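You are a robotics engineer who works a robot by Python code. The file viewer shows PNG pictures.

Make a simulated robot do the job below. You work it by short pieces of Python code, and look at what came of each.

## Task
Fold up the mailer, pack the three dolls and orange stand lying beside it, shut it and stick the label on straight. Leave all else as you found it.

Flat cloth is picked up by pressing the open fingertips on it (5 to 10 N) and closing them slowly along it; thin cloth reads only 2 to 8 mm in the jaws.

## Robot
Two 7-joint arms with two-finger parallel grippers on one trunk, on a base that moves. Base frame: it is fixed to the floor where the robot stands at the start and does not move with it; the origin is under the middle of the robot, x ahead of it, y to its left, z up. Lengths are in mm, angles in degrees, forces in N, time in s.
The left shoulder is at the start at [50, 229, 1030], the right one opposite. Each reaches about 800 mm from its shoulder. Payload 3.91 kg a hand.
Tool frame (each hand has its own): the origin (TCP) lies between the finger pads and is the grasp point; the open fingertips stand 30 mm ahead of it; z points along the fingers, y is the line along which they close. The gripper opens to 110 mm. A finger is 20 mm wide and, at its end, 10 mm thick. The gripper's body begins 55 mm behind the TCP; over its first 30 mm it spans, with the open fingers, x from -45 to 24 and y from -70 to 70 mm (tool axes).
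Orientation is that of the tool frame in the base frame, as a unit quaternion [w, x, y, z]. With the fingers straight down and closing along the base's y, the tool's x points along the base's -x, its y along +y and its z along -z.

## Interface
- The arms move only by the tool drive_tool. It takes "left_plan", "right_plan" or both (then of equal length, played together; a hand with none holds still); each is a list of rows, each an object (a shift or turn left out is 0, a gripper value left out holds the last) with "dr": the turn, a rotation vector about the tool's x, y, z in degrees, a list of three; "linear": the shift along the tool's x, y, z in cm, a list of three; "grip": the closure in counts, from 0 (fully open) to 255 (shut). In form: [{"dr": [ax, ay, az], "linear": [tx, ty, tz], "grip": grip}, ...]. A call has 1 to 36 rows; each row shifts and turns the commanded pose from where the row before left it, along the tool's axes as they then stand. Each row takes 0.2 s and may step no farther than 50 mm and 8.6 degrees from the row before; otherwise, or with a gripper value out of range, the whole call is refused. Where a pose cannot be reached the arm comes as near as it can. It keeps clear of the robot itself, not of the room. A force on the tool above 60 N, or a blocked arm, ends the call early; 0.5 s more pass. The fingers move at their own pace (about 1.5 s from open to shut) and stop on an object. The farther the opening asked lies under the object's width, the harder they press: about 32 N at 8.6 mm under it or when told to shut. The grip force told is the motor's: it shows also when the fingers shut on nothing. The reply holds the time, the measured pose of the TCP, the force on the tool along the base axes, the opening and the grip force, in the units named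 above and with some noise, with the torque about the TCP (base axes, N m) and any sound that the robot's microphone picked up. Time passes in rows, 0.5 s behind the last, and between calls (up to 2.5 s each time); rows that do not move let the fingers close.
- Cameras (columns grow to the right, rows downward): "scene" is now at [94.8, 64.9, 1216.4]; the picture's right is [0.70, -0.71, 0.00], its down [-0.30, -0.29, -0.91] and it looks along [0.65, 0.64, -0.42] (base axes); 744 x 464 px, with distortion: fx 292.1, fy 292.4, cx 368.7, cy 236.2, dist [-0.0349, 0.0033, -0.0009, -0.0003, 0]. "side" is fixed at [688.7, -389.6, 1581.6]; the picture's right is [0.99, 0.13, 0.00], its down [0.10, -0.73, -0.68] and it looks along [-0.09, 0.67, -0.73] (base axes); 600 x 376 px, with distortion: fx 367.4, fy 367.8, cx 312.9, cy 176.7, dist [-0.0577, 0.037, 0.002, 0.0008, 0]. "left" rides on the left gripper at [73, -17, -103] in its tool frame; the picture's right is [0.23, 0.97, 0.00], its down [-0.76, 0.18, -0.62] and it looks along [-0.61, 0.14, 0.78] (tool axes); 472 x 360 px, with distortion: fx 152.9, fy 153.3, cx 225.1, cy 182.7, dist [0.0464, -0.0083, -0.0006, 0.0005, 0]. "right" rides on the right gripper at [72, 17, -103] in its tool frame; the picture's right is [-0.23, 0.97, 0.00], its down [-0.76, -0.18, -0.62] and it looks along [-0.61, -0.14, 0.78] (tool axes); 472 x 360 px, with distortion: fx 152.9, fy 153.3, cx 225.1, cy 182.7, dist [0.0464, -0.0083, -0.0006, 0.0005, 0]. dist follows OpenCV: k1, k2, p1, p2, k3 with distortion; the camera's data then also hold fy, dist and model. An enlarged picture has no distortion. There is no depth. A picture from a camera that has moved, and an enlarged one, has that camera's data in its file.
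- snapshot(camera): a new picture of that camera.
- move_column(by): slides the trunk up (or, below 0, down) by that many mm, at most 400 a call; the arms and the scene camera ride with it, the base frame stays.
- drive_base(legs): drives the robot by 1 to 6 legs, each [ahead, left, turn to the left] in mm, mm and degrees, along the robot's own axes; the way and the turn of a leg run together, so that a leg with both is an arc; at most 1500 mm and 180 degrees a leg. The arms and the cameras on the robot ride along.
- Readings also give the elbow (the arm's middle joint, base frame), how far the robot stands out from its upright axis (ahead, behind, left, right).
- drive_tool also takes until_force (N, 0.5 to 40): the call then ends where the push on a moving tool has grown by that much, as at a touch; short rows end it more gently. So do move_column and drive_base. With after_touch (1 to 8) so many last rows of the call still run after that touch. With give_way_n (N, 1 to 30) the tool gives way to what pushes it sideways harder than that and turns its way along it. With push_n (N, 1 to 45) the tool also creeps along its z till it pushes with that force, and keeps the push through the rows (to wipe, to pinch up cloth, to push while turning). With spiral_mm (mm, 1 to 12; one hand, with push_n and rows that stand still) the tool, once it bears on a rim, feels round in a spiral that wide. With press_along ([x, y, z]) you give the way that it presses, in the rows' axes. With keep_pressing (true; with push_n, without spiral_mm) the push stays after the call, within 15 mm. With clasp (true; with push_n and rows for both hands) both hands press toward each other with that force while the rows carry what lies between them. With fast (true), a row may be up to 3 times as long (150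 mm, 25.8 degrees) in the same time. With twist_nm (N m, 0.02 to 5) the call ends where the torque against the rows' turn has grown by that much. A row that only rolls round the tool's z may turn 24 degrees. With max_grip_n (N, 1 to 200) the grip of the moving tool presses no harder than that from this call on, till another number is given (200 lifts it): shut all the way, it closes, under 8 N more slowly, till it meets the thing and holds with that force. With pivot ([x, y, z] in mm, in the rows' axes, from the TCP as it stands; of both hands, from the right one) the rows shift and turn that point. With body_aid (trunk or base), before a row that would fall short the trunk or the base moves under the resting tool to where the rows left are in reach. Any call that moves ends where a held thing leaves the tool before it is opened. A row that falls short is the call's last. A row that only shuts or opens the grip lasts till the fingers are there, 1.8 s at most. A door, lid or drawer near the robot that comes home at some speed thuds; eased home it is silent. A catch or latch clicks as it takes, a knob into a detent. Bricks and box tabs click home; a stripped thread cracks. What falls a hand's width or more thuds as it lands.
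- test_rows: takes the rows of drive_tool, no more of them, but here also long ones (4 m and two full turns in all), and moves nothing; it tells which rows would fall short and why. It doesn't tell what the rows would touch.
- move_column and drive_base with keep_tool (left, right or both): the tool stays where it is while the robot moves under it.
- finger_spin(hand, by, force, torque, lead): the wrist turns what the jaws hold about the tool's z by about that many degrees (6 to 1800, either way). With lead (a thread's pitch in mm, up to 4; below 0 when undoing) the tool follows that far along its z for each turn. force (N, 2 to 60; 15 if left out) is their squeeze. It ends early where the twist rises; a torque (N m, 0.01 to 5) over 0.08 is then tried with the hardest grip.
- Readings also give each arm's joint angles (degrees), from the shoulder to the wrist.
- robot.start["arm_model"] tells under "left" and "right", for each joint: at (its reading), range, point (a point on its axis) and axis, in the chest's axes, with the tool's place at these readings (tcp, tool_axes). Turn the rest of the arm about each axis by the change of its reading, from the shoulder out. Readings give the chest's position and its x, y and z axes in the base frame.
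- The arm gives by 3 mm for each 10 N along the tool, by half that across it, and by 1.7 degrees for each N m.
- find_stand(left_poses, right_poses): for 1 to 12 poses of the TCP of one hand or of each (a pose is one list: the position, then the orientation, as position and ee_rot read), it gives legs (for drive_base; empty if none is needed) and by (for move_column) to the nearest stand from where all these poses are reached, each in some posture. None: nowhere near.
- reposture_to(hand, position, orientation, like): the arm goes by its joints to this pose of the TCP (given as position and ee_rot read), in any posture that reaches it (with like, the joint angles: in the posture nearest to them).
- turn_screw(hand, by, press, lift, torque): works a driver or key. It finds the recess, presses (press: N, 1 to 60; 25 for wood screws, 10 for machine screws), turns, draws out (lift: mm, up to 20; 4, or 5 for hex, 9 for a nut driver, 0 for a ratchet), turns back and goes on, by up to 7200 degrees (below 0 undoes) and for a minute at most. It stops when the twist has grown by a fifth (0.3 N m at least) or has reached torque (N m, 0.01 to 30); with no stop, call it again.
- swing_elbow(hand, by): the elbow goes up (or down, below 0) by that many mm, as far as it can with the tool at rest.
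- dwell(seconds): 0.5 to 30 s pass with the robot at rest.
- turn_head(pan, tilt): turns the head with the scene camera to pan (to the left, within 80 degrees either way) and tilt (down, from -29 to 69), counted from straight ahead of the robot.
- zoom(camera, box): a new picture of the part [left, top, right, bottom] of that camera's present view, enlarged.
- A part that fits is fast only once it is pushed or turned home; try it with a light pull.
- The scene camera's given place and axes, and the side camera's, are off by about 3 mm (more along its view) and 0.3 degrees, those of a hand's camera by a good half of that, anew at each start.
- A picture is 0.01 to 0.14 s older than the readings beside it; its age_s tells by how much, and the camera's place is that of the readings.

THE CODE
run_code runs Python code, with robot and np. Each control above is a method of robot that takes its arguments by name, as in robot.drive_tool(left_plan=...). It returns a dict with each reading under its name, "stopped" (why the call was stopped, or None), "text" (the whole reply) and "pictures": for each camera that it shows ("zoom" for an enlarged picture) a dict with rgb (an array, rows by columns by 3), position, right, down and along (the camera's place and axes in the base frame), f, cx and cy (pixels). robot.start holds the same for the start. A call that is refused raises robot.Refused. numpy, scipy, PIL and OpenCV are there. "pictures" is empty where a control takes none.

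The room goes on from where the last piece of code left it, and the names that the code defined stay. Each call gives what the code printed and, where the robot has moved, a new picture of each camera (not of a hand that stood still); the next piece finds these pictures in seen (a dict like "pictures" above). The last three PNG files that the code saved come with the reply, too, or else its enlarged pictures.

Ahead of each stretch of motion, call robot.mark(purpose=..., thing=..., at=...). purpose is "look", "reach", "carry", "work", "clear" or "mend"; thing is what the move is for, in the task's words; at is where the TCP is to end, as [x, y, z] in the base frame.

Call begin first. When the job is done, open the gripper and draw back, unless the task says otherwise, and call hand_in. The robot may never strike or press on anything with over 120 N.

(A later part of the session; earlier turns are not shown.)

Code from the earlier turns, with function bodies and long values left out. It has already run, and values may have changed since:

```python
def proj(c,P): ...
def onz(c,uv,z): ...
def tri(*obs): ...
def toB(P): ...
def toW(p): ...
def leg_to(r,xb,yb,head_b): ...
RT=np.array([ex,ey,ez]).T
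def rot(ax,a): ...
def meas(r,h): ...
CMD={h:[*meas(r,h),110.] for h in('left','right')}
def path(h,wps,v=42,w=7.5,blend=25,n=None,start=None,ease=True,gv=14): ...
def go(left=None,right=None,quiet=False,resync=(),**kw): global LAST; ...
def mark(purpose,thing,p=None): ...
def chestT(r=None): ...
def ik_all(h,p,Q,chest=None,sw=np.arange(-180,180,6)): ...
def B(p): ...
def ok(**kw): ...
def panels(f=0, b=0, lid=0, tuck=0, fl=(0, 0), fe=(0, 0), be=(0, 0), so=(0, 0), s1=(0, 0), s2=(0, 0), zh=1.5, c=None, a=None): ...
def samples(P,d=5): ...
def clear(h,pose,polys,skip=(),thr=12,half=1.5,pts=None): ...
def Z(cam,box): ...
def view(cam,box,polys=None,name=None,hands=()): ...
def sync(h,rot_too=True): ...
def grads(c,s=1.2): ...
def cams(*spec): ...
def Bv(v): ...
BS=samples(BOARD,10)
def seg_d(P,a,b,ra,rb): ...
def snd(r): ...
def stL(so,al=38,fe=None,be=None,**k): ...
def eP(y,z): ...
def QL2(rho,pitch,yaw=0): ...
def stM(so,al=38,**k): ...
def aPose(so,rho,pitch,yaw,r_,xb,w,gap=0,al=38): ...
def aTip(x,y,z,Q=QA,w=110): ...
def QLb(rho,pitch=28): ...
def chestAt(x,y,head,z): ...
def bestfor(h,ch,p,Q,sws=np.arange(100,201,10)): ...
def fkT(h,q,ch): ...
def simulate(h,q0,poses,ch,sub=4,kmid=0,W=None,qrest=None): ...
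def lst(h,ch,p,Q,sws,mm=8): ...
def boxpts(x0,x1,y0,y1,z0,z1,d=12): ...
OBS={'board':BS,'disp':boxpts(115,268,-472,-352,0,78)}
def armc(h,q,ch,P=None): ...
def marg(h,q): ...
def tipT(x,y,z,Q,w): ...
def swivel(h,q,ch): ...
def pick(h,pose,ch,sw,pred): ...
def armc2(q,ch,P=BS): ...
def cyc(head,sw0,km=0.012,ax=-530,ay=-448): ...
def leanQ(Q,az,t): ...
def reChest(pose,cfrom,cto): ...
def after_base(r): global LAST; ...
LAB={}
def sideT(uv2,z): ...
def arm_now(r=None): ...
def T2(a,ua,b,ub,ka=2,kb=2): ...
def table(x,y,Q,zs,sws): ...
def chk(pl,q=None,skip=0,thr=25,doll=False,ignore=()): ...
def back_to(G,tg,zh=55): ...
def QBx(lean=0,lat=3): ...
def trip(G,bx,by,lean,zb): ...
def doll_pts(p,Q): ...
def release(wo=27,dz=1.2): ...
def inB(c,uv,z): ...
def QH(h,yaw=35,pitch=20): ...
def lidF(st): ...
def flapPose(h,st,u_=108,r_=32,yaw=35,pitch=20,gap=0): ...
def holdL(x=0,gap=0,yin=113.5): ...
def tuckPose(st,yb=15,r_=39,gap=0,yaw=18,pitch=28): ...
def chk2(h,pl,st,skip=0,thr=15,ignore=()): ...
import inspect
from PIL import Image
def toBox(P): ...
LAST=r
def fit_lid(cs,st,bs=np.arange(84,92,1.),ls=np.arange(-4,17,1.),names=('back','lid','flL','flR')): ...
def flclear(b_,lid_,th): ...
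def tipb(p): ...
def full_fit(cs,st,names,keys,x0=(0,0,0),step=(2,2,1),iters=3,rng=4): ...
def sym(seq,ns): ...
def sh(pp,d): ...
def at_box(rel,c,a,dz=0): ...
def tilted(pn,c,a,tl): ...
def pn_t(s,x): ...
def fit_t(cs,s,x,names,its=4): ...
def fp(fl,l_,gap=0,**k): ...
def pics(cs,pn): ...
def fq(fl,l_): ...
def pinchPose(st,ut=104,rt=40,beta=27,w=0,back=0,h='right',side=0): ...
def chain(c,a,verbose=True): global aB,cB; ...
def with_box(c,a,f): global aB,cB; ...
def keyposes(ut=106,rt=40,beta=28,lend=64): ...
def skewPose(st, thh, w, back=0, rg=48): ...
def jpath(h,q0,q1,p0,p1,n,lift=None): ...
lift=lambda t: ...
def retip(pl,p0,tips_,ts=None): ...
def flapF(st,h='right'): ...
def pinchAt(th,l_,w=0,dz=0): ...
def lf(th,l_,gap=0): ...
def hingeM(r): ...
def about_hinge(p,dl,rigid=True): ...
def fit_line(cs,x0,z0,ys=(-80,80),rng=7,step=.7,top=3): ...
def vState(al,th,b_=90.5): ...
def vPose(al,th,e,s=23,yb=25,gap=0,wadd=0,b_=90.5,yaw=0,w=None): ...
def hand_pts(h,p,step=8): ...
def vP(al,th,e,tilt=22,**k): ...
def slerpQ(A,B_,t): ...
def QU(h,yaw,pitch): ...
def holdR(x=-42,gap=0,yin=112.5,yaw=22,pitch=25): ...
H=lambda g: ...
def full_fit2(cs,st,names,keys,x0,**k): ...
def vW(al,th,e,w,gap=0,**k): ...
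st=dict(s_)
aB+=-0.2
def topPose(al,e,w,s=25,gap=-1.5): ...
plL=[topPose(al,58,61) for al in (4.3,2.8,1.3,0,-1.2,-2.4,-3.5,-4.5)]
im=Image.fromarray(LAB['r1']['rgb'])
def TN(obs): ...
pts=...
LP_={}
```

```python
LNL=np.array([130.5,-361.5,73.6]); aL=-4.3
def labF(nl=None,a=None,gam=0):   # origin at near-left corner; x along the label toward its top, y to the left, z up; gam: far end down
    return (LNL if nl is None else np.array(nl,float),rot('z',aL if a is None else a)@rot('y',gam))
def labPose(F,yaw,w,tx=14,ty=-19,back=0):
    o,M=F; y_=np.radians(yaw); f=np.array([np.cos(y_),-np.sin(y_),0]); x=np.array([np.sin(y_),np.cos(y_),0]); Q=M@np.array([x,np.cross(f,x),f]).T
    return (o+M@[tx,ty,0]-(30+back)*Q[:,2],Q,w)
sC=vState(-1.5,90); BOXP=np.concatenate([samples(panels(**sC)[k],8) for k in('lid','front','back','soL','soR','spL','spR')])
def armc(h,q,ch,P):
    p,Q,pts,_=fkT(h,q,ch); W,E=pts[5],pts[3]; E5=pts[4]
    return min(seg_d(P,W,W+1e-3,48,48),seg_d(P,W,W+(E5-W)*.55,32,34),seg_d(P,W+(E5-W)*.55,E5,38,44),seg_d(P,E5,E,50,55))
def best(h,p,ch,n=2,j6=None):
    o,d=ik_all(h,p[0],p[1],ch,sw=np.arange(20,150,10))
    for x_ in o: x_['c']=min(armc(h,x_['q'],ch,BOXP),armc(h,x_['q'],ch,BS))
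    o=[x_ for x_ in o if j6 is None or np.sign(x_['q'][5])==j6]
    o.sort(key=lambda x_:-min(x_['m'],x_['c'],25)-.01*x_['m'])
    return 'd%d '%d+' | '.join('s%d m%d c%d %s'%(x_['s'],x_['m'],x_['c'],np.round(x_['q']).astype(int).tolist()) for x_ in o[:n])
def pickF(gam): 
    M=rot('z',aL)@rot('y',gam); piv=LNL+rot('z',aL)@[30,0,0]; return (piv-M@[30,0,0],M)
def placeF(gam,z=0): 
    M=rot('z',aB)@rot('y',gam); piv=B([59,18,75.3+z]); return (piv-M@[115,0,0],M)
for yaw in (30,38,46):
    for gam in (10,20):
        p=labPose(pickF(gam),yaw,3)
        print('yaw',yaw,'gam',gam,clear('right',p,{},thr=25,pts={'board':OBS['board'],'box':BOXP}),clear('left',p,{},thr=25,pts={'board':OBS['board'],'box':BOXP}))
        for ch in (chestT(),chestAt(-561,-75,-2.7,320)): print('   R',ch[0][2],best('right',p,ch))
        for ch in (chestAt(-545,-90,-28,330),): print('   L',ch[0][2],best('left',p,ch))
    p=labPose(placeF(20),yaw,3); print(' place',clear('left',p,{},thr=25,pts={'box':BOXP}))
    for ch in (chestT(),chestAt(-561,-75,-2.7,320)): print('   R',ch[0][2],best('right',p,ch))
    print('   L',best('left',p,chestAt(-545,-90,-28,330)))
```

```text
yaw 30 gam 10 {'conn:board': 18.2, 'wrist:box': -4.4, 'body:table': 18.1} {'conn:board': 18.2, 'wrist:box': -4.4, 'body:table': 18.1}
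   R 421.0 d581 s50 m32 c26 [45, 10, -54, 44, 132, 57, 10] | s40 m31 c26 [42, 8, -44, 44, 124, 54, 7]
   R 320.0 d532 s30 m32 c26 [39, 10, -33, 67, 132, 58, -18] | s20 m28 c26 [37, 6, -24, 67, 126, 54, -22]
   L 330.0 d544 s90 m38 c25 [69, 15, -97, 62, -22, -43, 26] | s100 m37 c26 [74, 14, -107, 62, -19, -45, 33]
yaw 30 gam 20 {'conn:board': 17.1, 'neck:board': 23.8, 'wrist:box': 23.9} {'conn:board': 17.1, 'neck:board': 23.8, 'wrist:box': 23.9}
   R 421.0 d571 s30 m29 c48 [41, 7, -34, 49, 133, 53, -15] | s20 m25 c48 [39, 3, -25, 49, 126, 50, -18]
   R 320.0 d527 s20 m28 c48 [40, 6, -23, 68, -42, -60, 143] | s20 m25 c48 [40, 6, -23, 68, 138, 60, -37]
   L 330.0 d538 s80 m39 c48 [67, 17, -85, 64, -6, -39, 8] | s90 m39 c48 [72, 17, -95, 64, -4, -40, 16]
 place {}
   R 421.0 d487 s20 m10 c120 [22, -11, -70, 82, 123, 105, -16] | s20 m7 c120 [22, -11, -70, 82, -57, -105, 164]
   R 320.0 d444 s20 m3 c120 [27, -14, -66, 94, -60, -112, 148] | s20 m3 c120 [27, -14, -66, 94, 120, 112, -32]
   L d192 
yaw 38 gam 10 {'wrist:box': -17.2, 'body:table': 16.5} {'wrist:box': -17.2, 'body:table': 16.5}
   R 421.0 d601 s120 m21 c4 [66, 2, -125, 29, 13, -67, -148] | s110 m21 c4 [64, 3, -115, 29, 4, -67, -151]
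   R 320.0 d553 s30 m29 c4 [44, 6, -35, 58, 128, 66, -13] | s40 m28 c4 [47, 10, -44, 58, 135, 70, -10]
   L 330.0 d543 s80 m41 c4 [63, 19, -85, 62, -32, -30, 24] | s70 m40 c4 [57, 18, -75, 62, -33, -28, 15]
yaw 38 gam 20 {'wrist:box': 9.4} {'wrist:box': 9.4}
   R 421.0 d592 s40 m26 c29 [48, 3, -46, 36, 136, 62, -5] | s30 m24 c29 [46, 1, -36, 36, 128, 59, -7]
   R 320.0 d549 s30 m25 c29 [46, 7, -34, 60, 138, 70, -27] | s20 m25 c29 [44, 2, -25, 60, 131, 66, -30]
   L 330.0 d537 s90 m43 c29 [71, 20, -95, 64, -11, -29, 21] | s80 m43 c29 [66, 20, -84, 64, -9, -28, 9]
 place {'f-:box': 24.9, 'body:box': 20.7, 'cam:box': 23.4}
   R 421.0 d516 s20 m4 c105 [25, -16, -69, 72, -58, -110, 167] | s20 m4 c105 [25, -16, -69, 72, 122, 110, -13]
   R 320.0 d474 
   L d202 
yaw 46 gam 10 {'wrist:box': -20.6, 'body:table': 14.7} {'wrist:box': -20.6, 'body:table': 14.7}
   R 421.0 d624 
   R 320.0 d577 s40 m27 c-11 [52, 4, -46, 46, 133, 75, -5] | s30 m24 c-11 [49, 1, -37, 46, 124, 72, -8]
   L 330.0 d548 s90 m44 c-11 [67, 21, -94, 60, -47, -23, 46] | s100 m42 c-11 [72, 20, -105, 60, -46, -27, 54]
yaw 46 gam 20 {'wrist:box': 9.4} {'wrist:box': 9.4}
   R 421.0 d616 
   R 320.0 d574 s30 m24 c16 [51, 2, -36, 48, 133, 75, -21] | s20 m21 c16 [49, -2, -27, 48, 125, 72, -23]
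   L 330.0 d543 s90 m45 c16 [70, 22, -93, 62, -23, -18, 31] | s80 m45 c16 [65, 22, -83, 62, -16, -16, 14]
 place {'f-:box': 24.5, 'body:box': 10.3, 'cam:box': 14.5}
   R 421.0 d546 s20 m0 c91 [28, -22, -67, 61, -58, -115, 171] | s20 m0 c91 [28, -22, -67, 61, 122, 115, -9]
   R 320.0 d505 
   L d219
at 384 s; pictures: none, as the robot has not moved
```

```python
sync('left',True); CMD['left'][2]=61.; sync('right',False); CMD['right'][2]=1.
CH0=chestT(); CH1=chestAt(-540,-200,-11,CH0[0][2]); YAW=32
pick=labPose(pickF(15),YAW,26); prepick=labPose(pickF(15),YAW,26,back=45)
readyL1=(pick[0]+np.array([-165,150,105]),pick[1],26); readyL0=reChest(readyL1,CH1,CH0)
readyR0=(CMD['right'][0]+np.array([-5,-40,70]),CMD['right'][1],1); readyR1=reChest(readyR0,CH0,CH1)
L0=tuple(CMD['left']); R0=tuple(CMD['right'])
upL=[(L0[0]+[0,0,6],L0[1],61),(L0[0]+[-2,0,20],L0[1],61)]
plL0=upL+path('left',[(L0[0]+[0,0,70],slerpQ(L0[1],readyL0[1],.2),55),readyL0],start=upL[-1],v=32,blend=30)
plR0=path('right',[(R0[0]+[0,-2,20],R0[1],1),readyR0],v=20,blend=15)
print(readyL0[0].round(),readyL1[0].round(),readyR1[0].round())
chk2('left',plL0,sC,skip=2,thr=20); chk2('right',plR0,sC,skip=2,thr=20)
qL=simulate('left',LAST['left_joint angles'],plL0,CH0,sub=2,kmid=.012)[-1]
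plL1=path('left',[(prepick[0]+[-22,25,32],prepick[1],26),prepick,pick],start=readyL1,v=30,blend=25)
place=labPose(placeF(8),YAW,0)
plL2=path('left',[(pick[0]+[-5,0,35],pick[1],0),(pick[0]+[-70,90,80],pick[1],0),(place[0]+[0,0,50],labPose(placeF(14),YAW,0)[1],0),place],start=pick,v=35,blend=30)
qs=simulate('left',qL,plL1+plL2,CH1,sub=2,kmid=.012)
for p,q in zip(plL1+plL2,qs): print((p[0]+30*p[1][:,2]).round(),'m',round(marg('left',q)),'arm-box',round(armc('left',q,CH1,BOXP)),'arm-board',round(armc('left',q,CH1,BS)),clear('left',p,{},thr=22,pts={'board':OBS['board'],'box':BOXP}))
print(qs[len(plL1)-1].round(),qs[-1].round())
print(clear('right',readyR1,{},thr=80,pts=OBS))
```

```text
[-71. -17. 190.] [ -45. -214.  189.] [-144. -426.  153.]
left 10 margin 13 [ 38.  45. -70. 120. -21. -44.  -6.] {'f-:front': (15.8, 2)}
right 6 margin 14 [  74.   58. -116.  130.  -21.  -51.  -79.] {}
[ -12. -240.  177.] m 27 arm-box 107 arm-board 262 {}
[   7. -257.  166.] m 33 arm-box 95 arm-board 235 {}
[  25. -274.  155.] m 39 arm-box 85 arm-board 209 {}
[  44. -291.  144.] m 46 arm-box 74 arm-board 182 {}
[  63. -308.  133.] m 49 arm-box 61 arm-board 156 {}
[  81. -325.  122.] m 44 arm-box 50 arm-board 131 {}
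[  97. -341.  105.] m 39 arm-box 36 arm-board 107 {'wrist:box': 18.1, 'cam:box': 17.1}
[ 112. -357.   89.] m 33 arm-box 26 arm-board 85 {'wrist:box': 5.4, 'cam:box': 13.2, 'brk:box': 19.9}
[ 133. -373.   81.] m 26 arm-box 28 arm-board 64 {'wrist:box': 3.5}
[ 144. -382.   78.] m 22 arm-box 32 arm-board 54 {'wrist:box': 3.5}
[ 142. -382.   87.] m 24 arm-box 38 arm-board 55 {'conn:board': 18.8, 'wrist:box': 12.1}
[ 139. -380.  105.] m 28 arm-box 51 arm-board 59 {'conn:board': 12.9}
[ 125. -363.  122.] m 35 arm-box 58 arm-board 82 {'conn:board': 14.1}
[ 106. -337.  135.] m 42 arm-box 64 arm-board 114 {}
[  88. -311.  148.] m 48 arm-box 76 arm-board 147 {}
[  68. -285.  155.] m 49 arm-box 84 arm-board 180 {}
[  45. -259.  155.] m 42 arm-box 84 arm-board 211 {}
[  23. -234.  152.] m 36 arm-box 80 arm-board 242 {}
[   1. -208.  150.] m 30 arm-box 78 arm-board 273 {}
[ -22. -183.  147.] m 25 arm-box 80 arm-board 303 {'body:box': 21.7}
[ -44. -157.  145.] m 21 arm-box 86 arm-board 334 {'body:box': 19.8}
[ -67. -131.  142.] m 18 arm-box 97 arm-board 365 {'body:box': 17.8}
[ -89. -106.  140.] m 15 arm-box 110 arm-board 396 {'body:box': 13.6}
[-111.  -81.  134.] m 13 arm-box 123 arm-board 425 {}
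[-118.  -72.  106.] m 20 arm-box 110 arm-board 425 {}
[-118.  -72.   89.] m 24 arm-box 103 arm-board 420 {'f+:box': 16.5, 'f-:box': 6.8, 'F+:box': 20.3, 'F-:box': 5.4, 'body:box': 20.1}
[ 43.  -1. -52.  45. -51.  -9.   4.] [ -8.  64. -52. 120. -87. -39.  42.]
{}
at 384 s; pictures: none, as the robot has not moved
```

```python
YAW=31; GAM=17
pick=labPose(pickF(GAM),YAW,26)
readyL1=(pick[0]+np.array([-165,150,105]),pick[1],26); readyL0=reChest(readyL1,CH1,CH0)
plL0=upL+path('left',[(L0[0]+[0,0,70],slerpQ(L0[1],readyL0[1],.2),55),readyL0],start=upL[-1],v=32,blend=30)
plR0=[R0]*2+plR0
if ok(left=plL0,right=plR0):
    mark('clear','mailer',readyL0[0])
    r=go(left=plL0,right=plR0); snd(r)
    c1=Z('side',[275,70,365,150]); c2=Z('right',[60,60,330,260]); c3=Z('scene',[275,200,435,315])
    for k,c in enumerate((c1,c2,c3)): Image.fromarray(c['rgb']).resize((int(c['rgb'].shape[1]*1.6),int(c['rgb'].shape[0]*1.6)),Image.LANCZOS).save(f'z{k}.png')
    cs=[(c,grads(c)) for c in(c1,c2,c3)]
    s_,x=full_fit(cs,vState(0,88),['front','soL','soR','spL','spR','lid'],[('lid',None,.7),('b',None,.7),('f',None,.7)],x0=(0,2,0),step=(1.5,1,.5),iters=3); print(s_['f'])
```

```text
test 9 rows, step 1 : every row is in reach
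t 386.6 stopped: None
 left: p [-68.2 -18.8 191.2] -cmd [ 2.2 -1.4 -0.5] rot err [ 0.7 -0.5 -0.1] F [-0.5 -0.  -0.1] T [0.02 0.02 0.03] w 25.3 gf 0.1 q [41, 45, -71, 121, -16, -46, -7] elb [-337.  348.  250.]
 right: p [-137.6 -242.2  152.1] -cmd [ 0.1 -1.1 -1.4] rot err [-0.4 -0.2  0.1] F [ 0.8 -0.1 -0.1] T [ 0.01 -0.03 -0.01] w 0.0 gf 24.8 q [76, 58, -119, 130, -21, -52, -78] elb [-362. -568.  366.]
  | left joints allow a turn about the tool's z of: [230.0, -190.0]
  | right joints allow a turn about the tool's z of: [360.0, -110.0]
  | stops so far: 1
248.0 [0.0, 3, 0.0] {'b': 90.5, 'lid': 92.3, 'tuck': 88, 'fl': (90, 90)}
248.2 [0.0, 3.0, 0.0] {'b': 90.5, 'lid': 91.95, 'tuck': 88, 'fl': (90, 90)}
248.2 [0.0, 3.0, 0.0] {'b': 90.5, 'lid': 91.95, 'tuck': 88, 'fl': (90, 90)}
86.7
at 387 s; pictures: scene, right, left, side, z0.png, z1.png, z2.png
```

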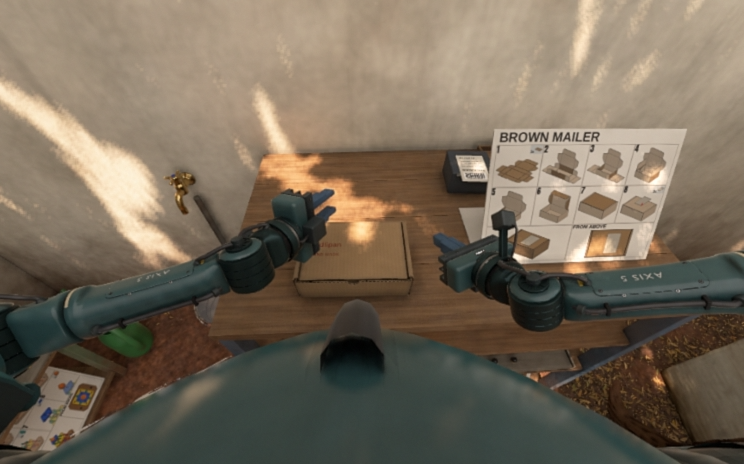

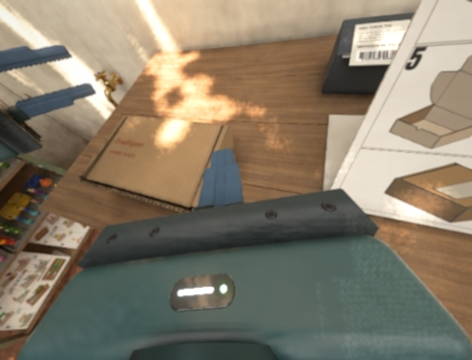

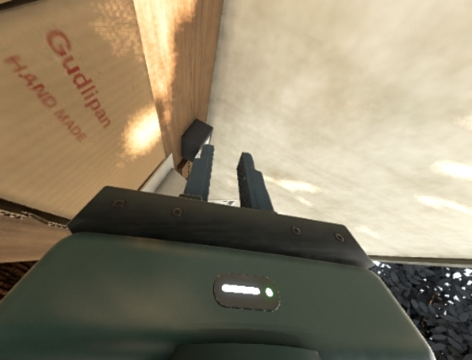

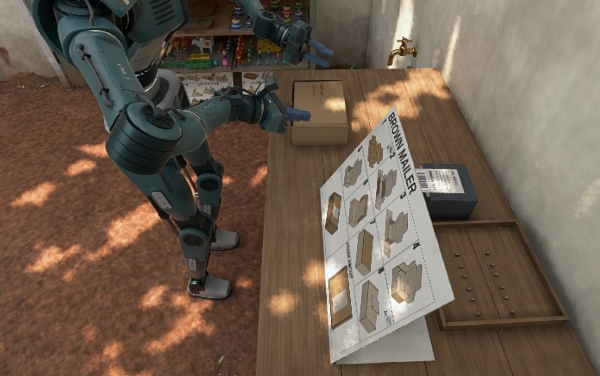

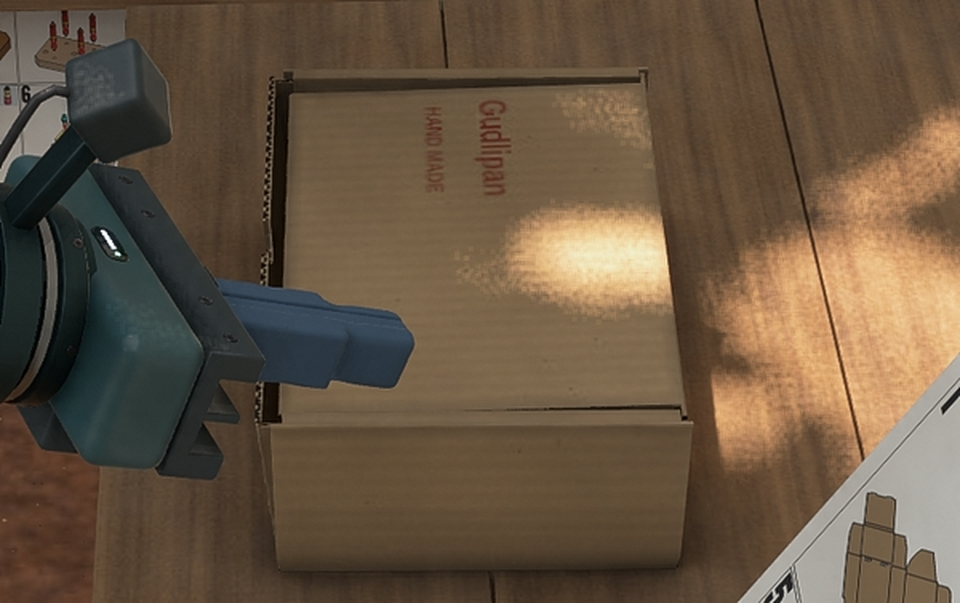

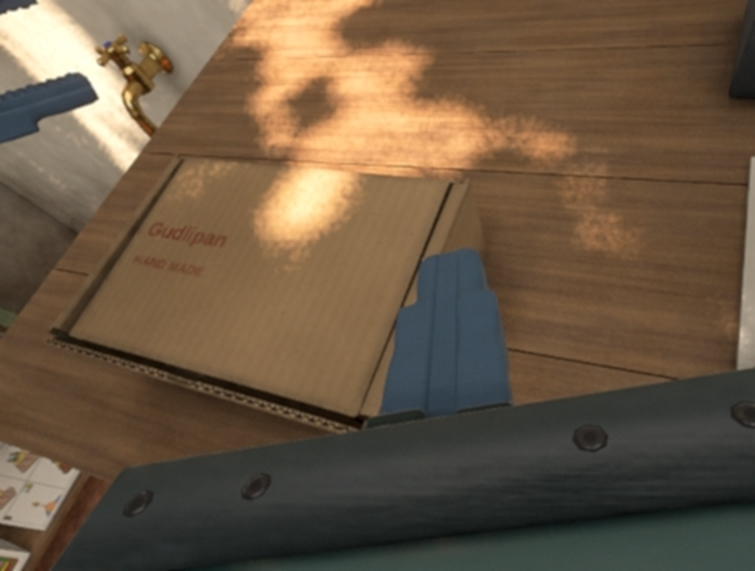

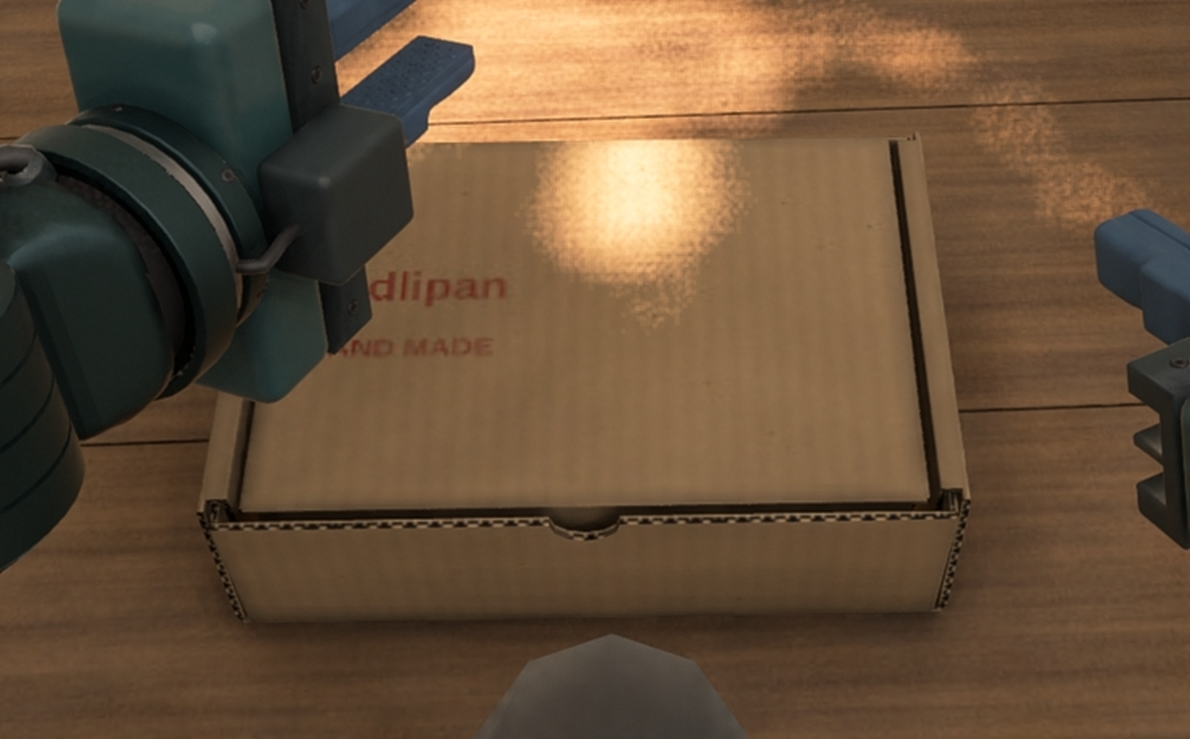

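```python
sC=dict(s_); st=dict(s_)
c=Z('scene',[570,220,650,266]); Image.fromarray(c['rgb']).resize((1190,739),Image.LANCZOS).save('sheet.png')
leg=leg_to(LAST,-540,-200,-11); print(leg)
mark('reach','label',readyL1[0])
r=robot.drive_base(legs=[leg]); after_base(r)
CMD['left'][2]=26.; CMD['right'][2]=1.
```

```text
[-4458.4, -8192.4, 5482.1]
Traceback (most recent call last):
  File "code225", line 5, in <module>
    r=robot.drive_base(legs=[leg]); after_base(r)
Refused: -4458.4 is not a number from -1500 to 1500
at 387 s; pictures: sheet.png
```

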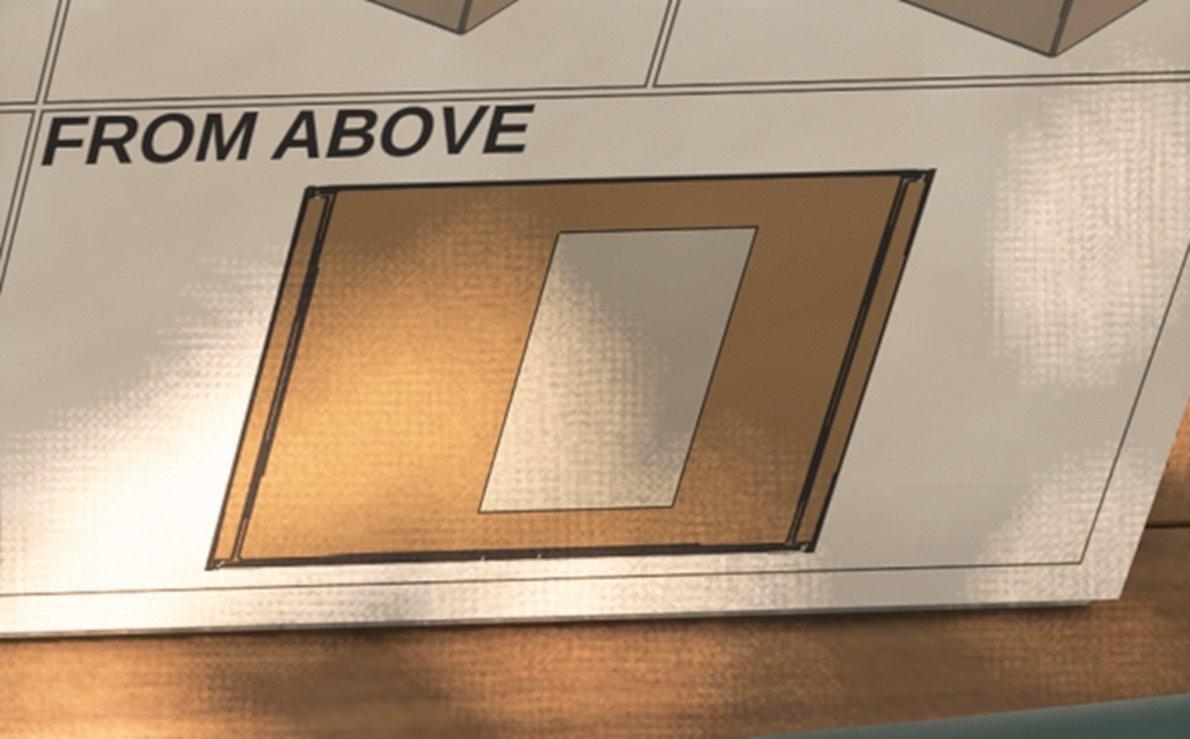

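```python
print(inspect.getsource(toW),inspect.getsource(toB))
th=np.arctan2(RT[1,0],RT[0,0]); print(np.degrees(th),LAST['robot x, y, heading'],toB([*LAST['robot x, y, heading'][:2],0]).round(1))
leg=leg_to(LAST,-540,-200,-11); print(leg)
import cv2
src=np.float32([[307,187],[936,169],[813,550],[206,570]]); dst=np.float32([[79,120.6],[79,-120.6],[-79,-120.6],[-79,120.6]])
Hm=cv2.getPerspectiveTransform(src,dst); print(cv2.perspectiveTransform(np.float32([[[559,233],[758,227],[672,507],[479,513]]]),Hm).round(1))
```

```text
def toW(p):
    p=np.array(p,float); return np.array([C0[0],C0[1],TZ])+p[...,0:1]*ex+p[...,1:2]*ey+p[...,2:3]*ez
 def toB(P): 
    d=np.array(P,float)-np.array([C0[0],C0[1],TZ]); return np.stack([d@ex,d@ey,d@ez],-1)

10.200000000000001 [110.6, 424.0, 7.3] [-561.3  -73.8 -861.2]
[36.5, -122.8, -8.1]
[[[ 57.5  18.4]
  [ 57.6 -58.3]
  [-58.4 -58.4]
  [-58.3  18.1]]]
at 387 s; pictures: none, as the robot has not moved
```

```python
mark('reach','label',readyL1[0])
r=robot.drive_base(legs=[leg]); after_base(r)
CMD['left'][2]=26.; CMD['right'][2]=1.
LABP=lambda F:[F[0]+F[1]@np.array(v) for v in((0,0,0),(115,0,0),(115,-76,0),(0,-76,0),(0,0,0))]
pn=panels(**sC)
c=view('left',[130,70,290,215],[LABP(labF())],'l1.png')
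view('scene',[250,130,480,300],[LABP(labF()),pn['lid'],pn['front']],'sc.png')
```

```text
stopped None
chest [-540.8 -200.   421.1] head -10.7
t 388.4 stopped: None
 left: p [ -44.1 -212.5  191.9] -cmd [0. 0. 0.] rot err [0. 0. 0.] F [-0.  -0.2 -0.9] T [ 0.02 -0.01  0.02] w 25.3 gf 0.1 q [41, 45, -71, 121, -16, -46, -7] elb [-258.  189.  249.]
 right: p [-144.  -424.8  152. ] -cmd [0. 0. 0.] rot err [0. 0. 0.] F [-0.3 -0.5  0. ] T [-0.01  0.04 -0.03] w 0.0 gf 25.5 q [76, 58, -119, 130, -21, -52, -78] elb [-413. -715.  365.]
  | stops so far: 1
at 388 s; pictures: scene, right, left, side, l1.png, sc.png
```

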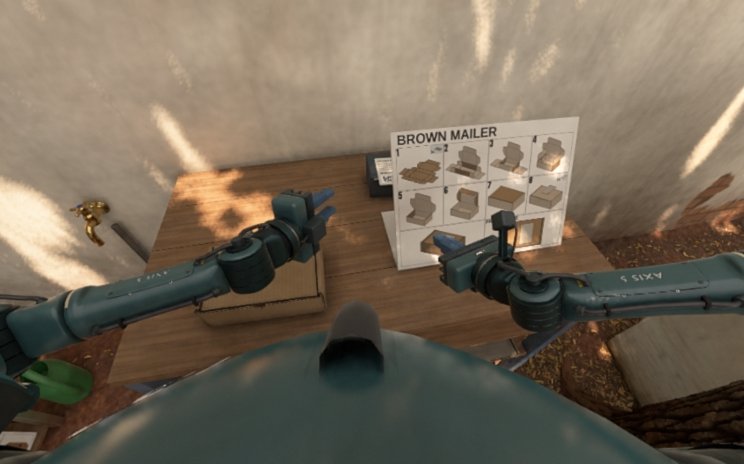

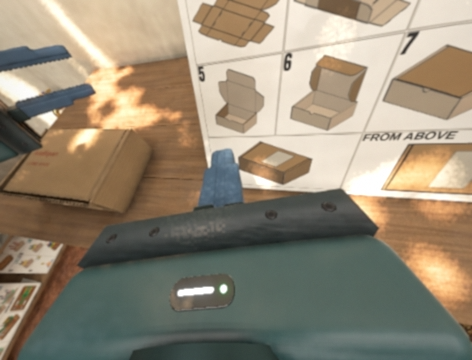

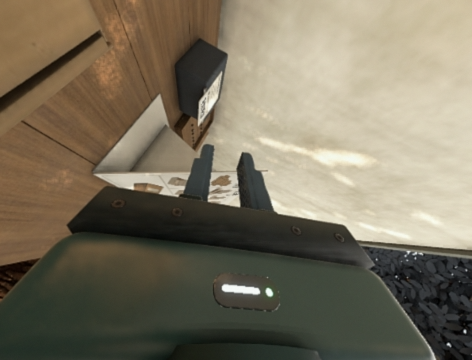

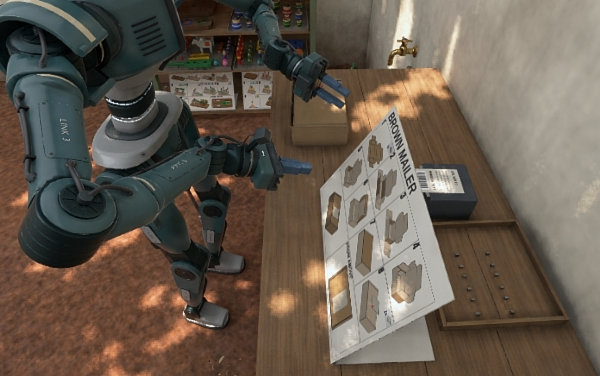

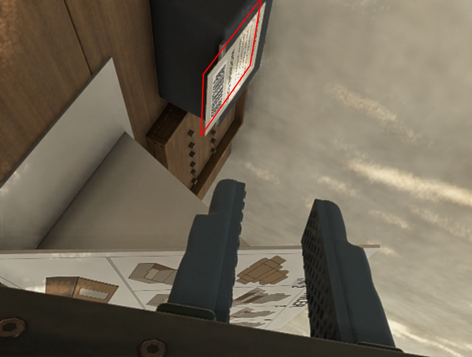

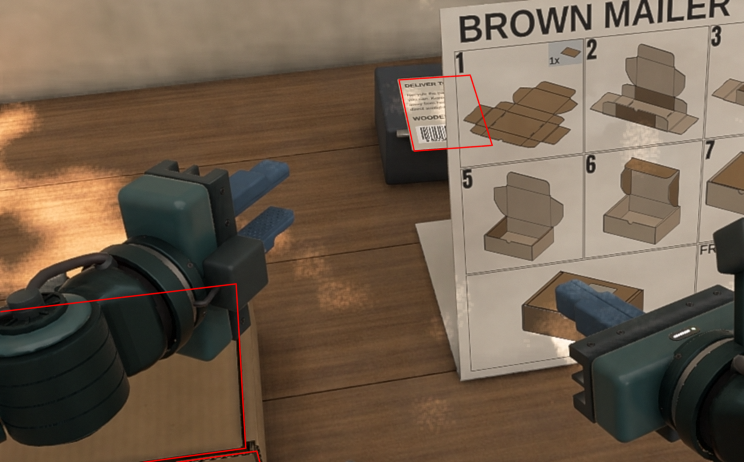

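```python
z3=toW([0,0,3])[2]
print('foot corner',toB(onz(c,np.array([111,58.]),z3)).round(),'prop base',toB(onz(c,np.array([[125,132.],[35,248.]]),z3)).round())
LAB['l1']=Z('left',[180,60,240,130]); Image.fromarray(LAB['l1']['rgb']).resize((944,714),Image.LANCZOS).save('l1.png')
prepick=labPose(pickF(GAM),YAW,26,back=34)
wp=[(labPose(pickF(GAM),YAW,26,back=85)[0]+[0,0,32],pick[1],26),prepick]
plL=path('left',wp,v=30,blend=30)
ch=chestT(); qs=simulate('left',LAST['left_joint angles'],plL+[pick],ch,sub=2,kmid=.012)
for p,q in zip(plL+[pick],qs): print((p[0]+30*p[1][:,2]).round(),'m',round(marg('left',q)),'arm-box',round(armc('left',q,ch,BOXP)),clear('left',p,{},thr=25,pts={'board':OBS['board'],'box':BOXP}))
good=ok(left=plL)
```

```text
foot corner [ 106. -366.    3.] prop base [[  96. -451.    3.]
 [ -49. -445.    3.]]
[ -12. -239.  179.] m 26 arm-box 118 {}
[   6. -257.  170.] m 32 arm-box 107 {}
[  23. -276.  161.] m 38 arm-box 98 {}
[  41. -294.  151.] m 45 arm-box 87 {}
[  58. -313.  142.] m 49 arm-box 77 {}
[  76. -330.  130.] m 44 arm-box 66 {}
[  93. -344.  114.] m 40 arm-box 53 {}
[ 109. -356.   96.] m 35 arm-box 39 {'conn:board': 17.9, 'wrist:box': 18.0, 'cam:box': 17.2}
[ 117. -362.   87.] m 32 arm-box 34 {'conn:board': 19.7, 'wrist:box': 12.1, 'cam:box': 19.0, 'brk:box': 24.0}
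[ 144. -382.   78.] m 23 arm-box 39 {'conn:board': 19.7, 'wrist:box': 12.1}
test 9 rows, step 1 : every row is in reach
at 388 s; pictures: scene, side, l1.png
```

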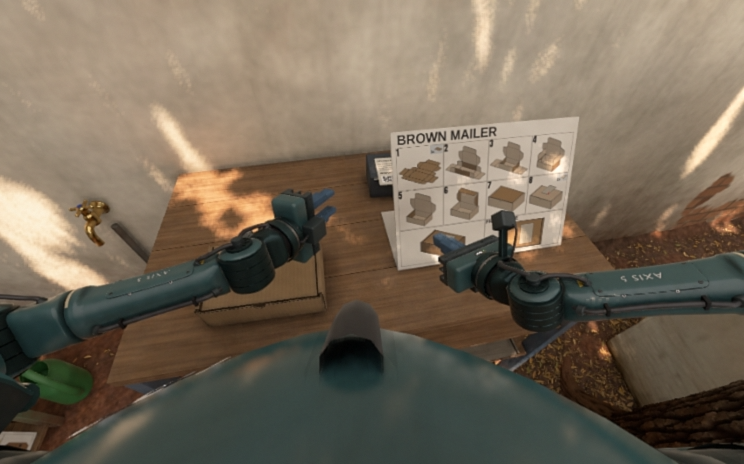

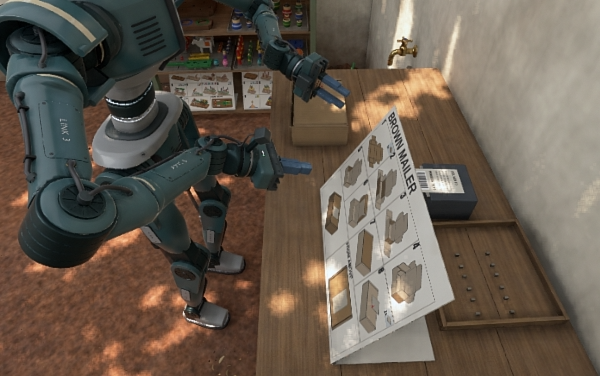

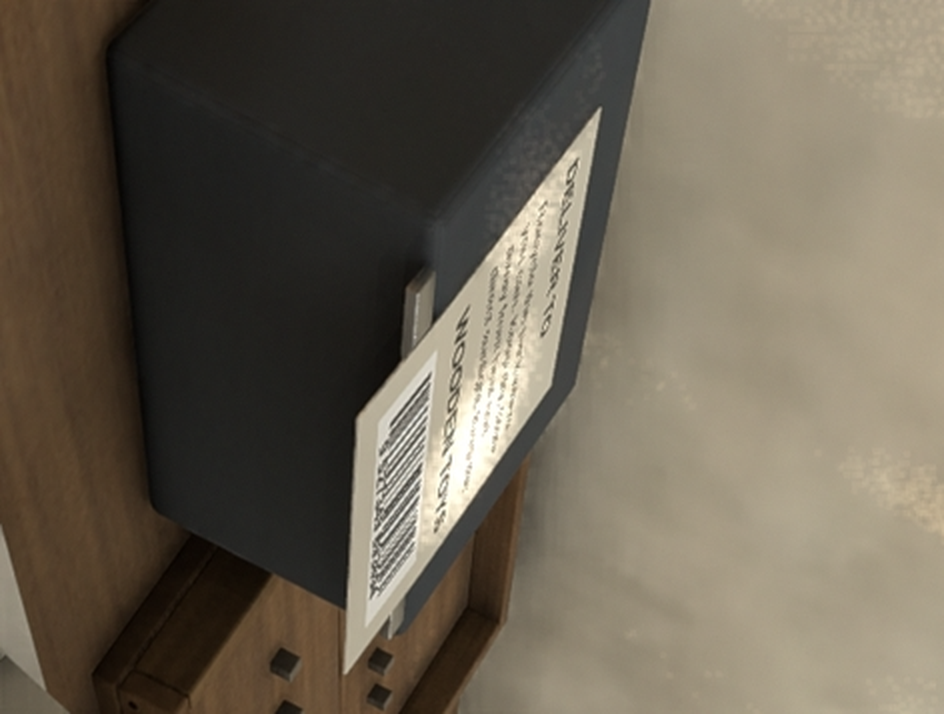

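```python
mark('reach','label',prepick[0])
r=go(left=plL+[plL[-1]]); snd(r)
LAB['l2']=Z('left',[185,50,275,190]); Image.fromarray(LAB['l2']['rgb']).resize((944,714),Image.LANCZOS).save('l2.png')
view('left',[150,40,310,215],[LABP(labF())],'l1.png',hands=('left',))
c2=Z('side',[290,70,420,190]); Image.fromarray(c2['rgb']).resize((1200,754),Image.LANCZOS).save('s1.png')
```

```text
t 390.9 stopped: None
 left: p [  93.  -345.1   93.1] -cmd [-0.9 -0.4 -1.2] rot err [ 0.2 -0.  -0.2] F [-0.1 -0.5  0.1] T [-0.01  0.   -0.01] w 25.3 gf 0.1 q [45, 9, -66, 61, -31, -21, -2] elb [-224.    5.  208.]
 right: p [-143.4 -426.   152. ] -cmd [ 0.6 -1.2  0. ] rot err [0. 0. 0.] F [0.6 0.2 0.1] T [ 0.   -0.04 -0.01] w 0.0 gf 25.0 q [76, 58, -119, 130, -21, -52, -78] elb [-415. -714.  368.]
  | left joints allow a turn about the tool's z of: [240.0, -170.0]
  | stops so far: 1
at 391 s; pictures: scene, left, side, l2.png, l1.png, s1.png
```

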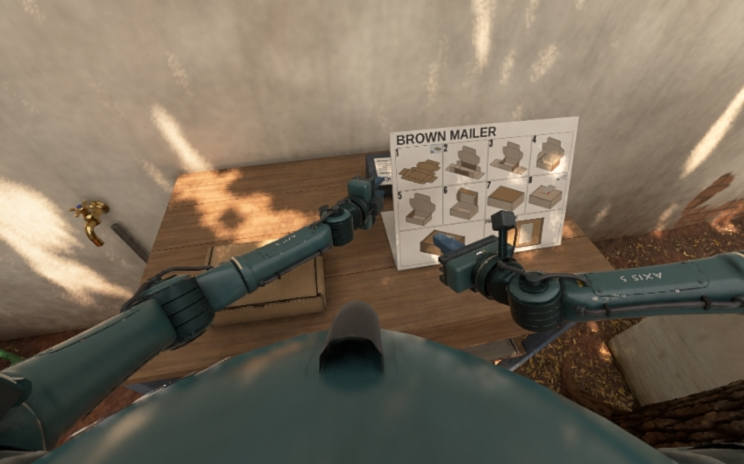

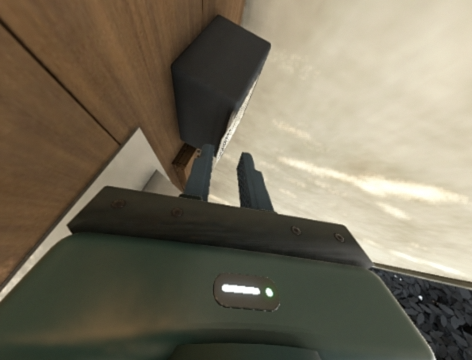

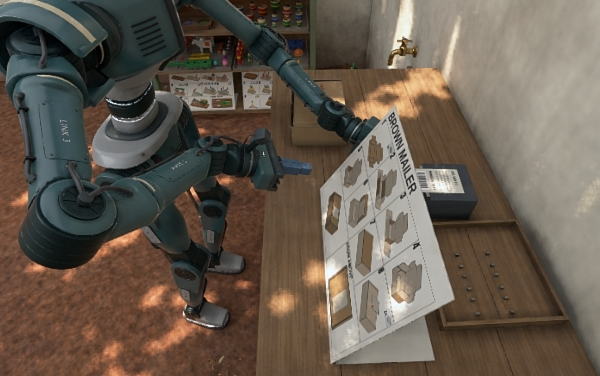

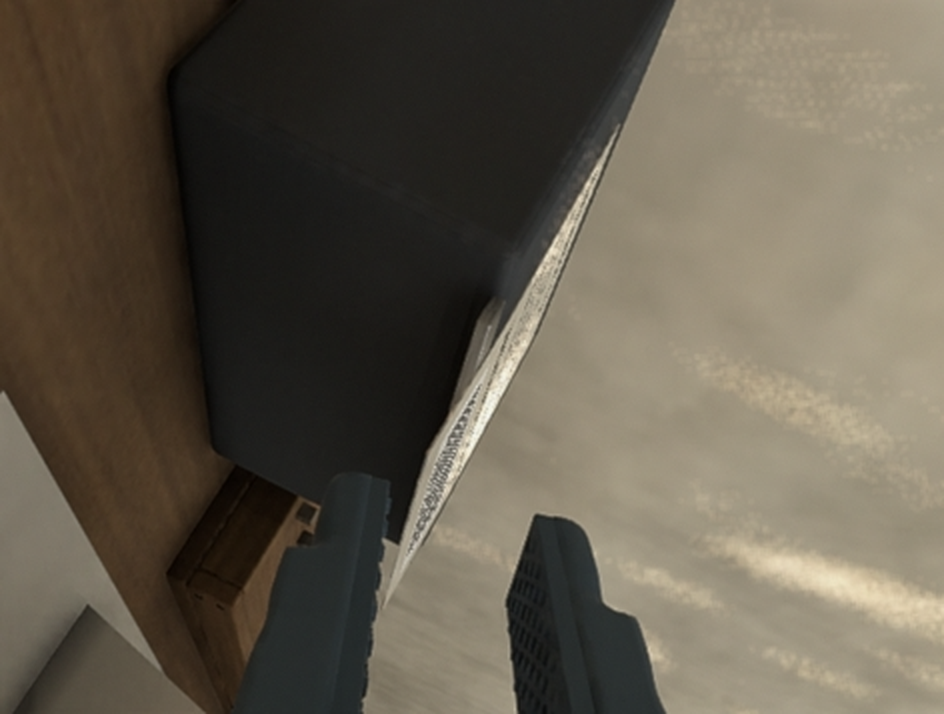

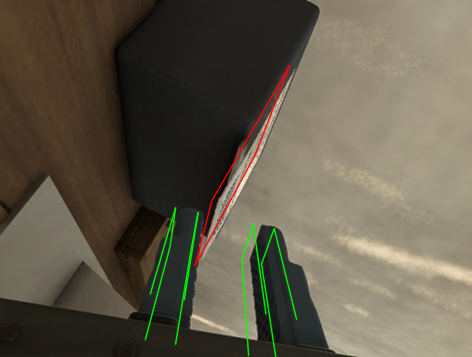

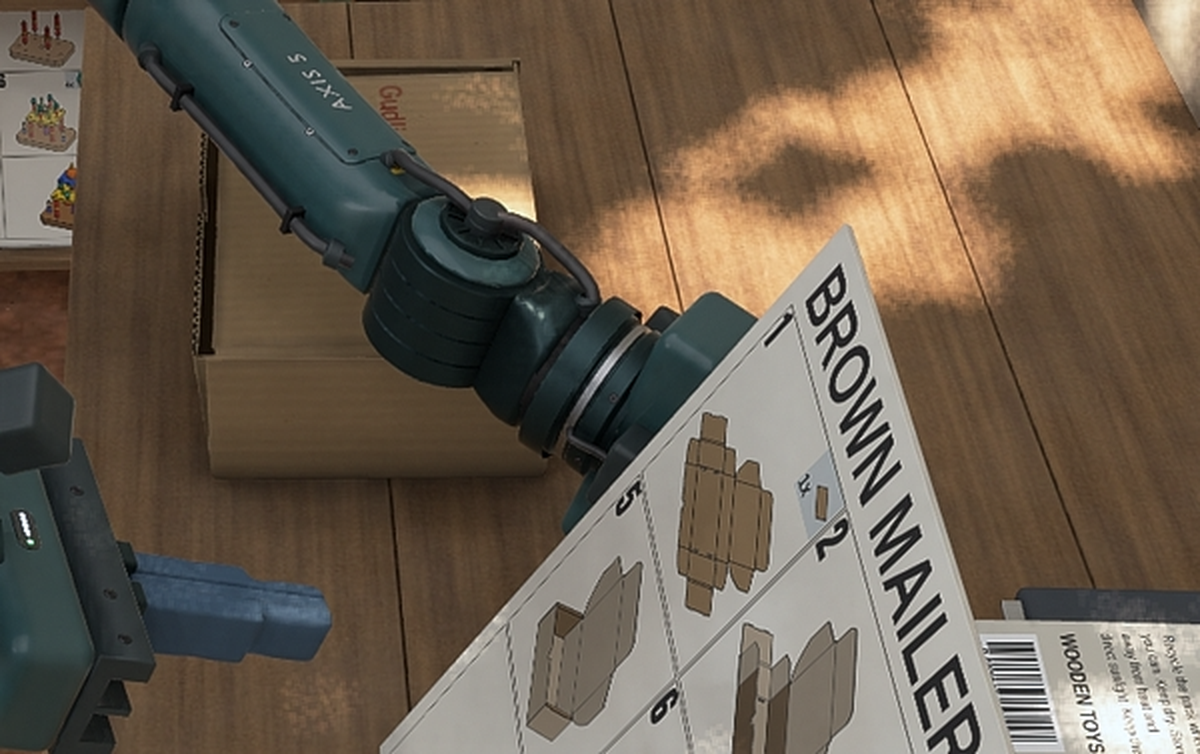

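```python
pts={'nearL':[('l1',(357,416)),('l2',(427,452)),('r2',(169,492))],
'nearL (left only)':[('l1',(357,416)),('l2',(427,452))],
'nearR':[('l1',(344,673)),('l2',(384,607)),('r2',(524,619))],
'farL':[('l1',(600,107)),('l2',(619,124)),('r1',(316,508))],
'barL front':[('l1',(418,293)),('l2',(487,325)),('r2',(181,341))],
'disp corner low':[('l1',(108,48)),('l2',(170,75))]}
for k,v in pts.items(): print(k,*TN(v))
print(toB(LAB['l1']['position']).round(),toB(LAB['l2']['position']).round())
for z in (73.6,75,76.5): print(z,toB(onz(LAB['l1'],np.array([[357,416],[344,673],[600,107]])/2,toW([0,0,z])[2])).round(1).tolist())
p,Q=meas(LAST,'left')
```

```text
nearL [ 131.  -361.9   76.7] [3.6, 4.9, 8.4]
nearL (left only) [ 135.3 -365.5   75.8] [0.1, 0.1]
nearR [ 126.3 -437.7   76.5] [1.9, 5.1, 10.3]
farL [ 243.1 -370.4   78.2] [2.4, 2.7, 3.3]
barL front [ 155.6 -352.    76.7] [3.8, 4.4, 7.0]
disp corner low [ 180.2 -356.5   -4.1] [1.8, 1.5]
[-88. -94. 192.] [  49. -226.   94.]
73.6 [[139.6, -370.7, 73.6], [133.6, -448.3, 73.6], [259.9, -384.1, 73.6]]
75 [[136.9, -367.5, 75.0], [131.0, -444.2, 75.0], [255.8, -380.7, 75.0]]
76.5 [[134.1, -364.0, 76.5], [128.2, -439.7, 76.5], [251.4, -377.1, 76.5]]
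at 391 s; pictures: none, as the robot has not moved
```

```python
LNL=np.array([132.3,-363.3,75.0])
pick=labPose(pickF(GAM),YAW,30,tx=13.5); print((pick[0]+30*pick[1][:,2]).round(1),clear('left',pick,{},thr=25,pts={'board':OBS['board'],'box':BOXP}))
sync('left',False); CMD['left'][2]=26.
plL=path('left',[labPose(pickF(GAM),YAW,30,tx=13.5,back=22),pick],v=11,blend=5)
if ok(left=plL):
    mark('reach','label',pick[0])
    r=go(left=plL+[(pick[0],pick[1],0)]*4); snd(r)
    c=Z('left',[185,50,295,200]); Image.fromarray(c['rgb']).resize((944,714),Image.LANCZOS).save('l2.png')
    c2=Z('side',[400,150,480,215]); Image.fromarray(c2['rgb']).resize((1200,754),Image.LANCZOS).save('s1.png')
    c3=Z('scene',[345,140,415,210]); Image.fromarray(c3['rgb']).resize((1116,693),Image.LANCZOS).save('sc.png')
```

```text
[ 145.1 -383.3   79.8] {'conn:board': 18.4, 'wrist:box': 14.2}
test 5 rows, step 1 : every row is in reach
t 393.7 stopped: None
 left: p [ 122.3 -366.2   88.3] -cmd [ 0.6 -0.2  1. ] rot err [-0.   0.  -0.2] F [1.6 0.3 1.5] T [-0.01 -0.04  0.05] w 0.4 gf 29.4 q [47, 0, -60, 45, -40, -13, 2] elb [-223.  -45.  215.]
 right: p [-143.4 -426.1  152. ] -cmd [ 0.6 -1.3  0. ] rot err [0. 0. 0.] F [-0.6 -0.5 -0.7] T [-0.02  0.06  0.03] w 0.0 gf 25.4 q [76, 58, -119, 130, -21, -52, -78] elb [-415. -714.  368.]
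  | left_mean force: [1.14, 0.41, 0.95]
  | right_mean force: [-0.26, -0.3, -0.29]
  | left joints allow a turn about the tool's z of: [250.0, -220.0]
  | stops so far: 1
at 394 s; pictures: scene, left, side, l2.png, s1.png, sc.png
```

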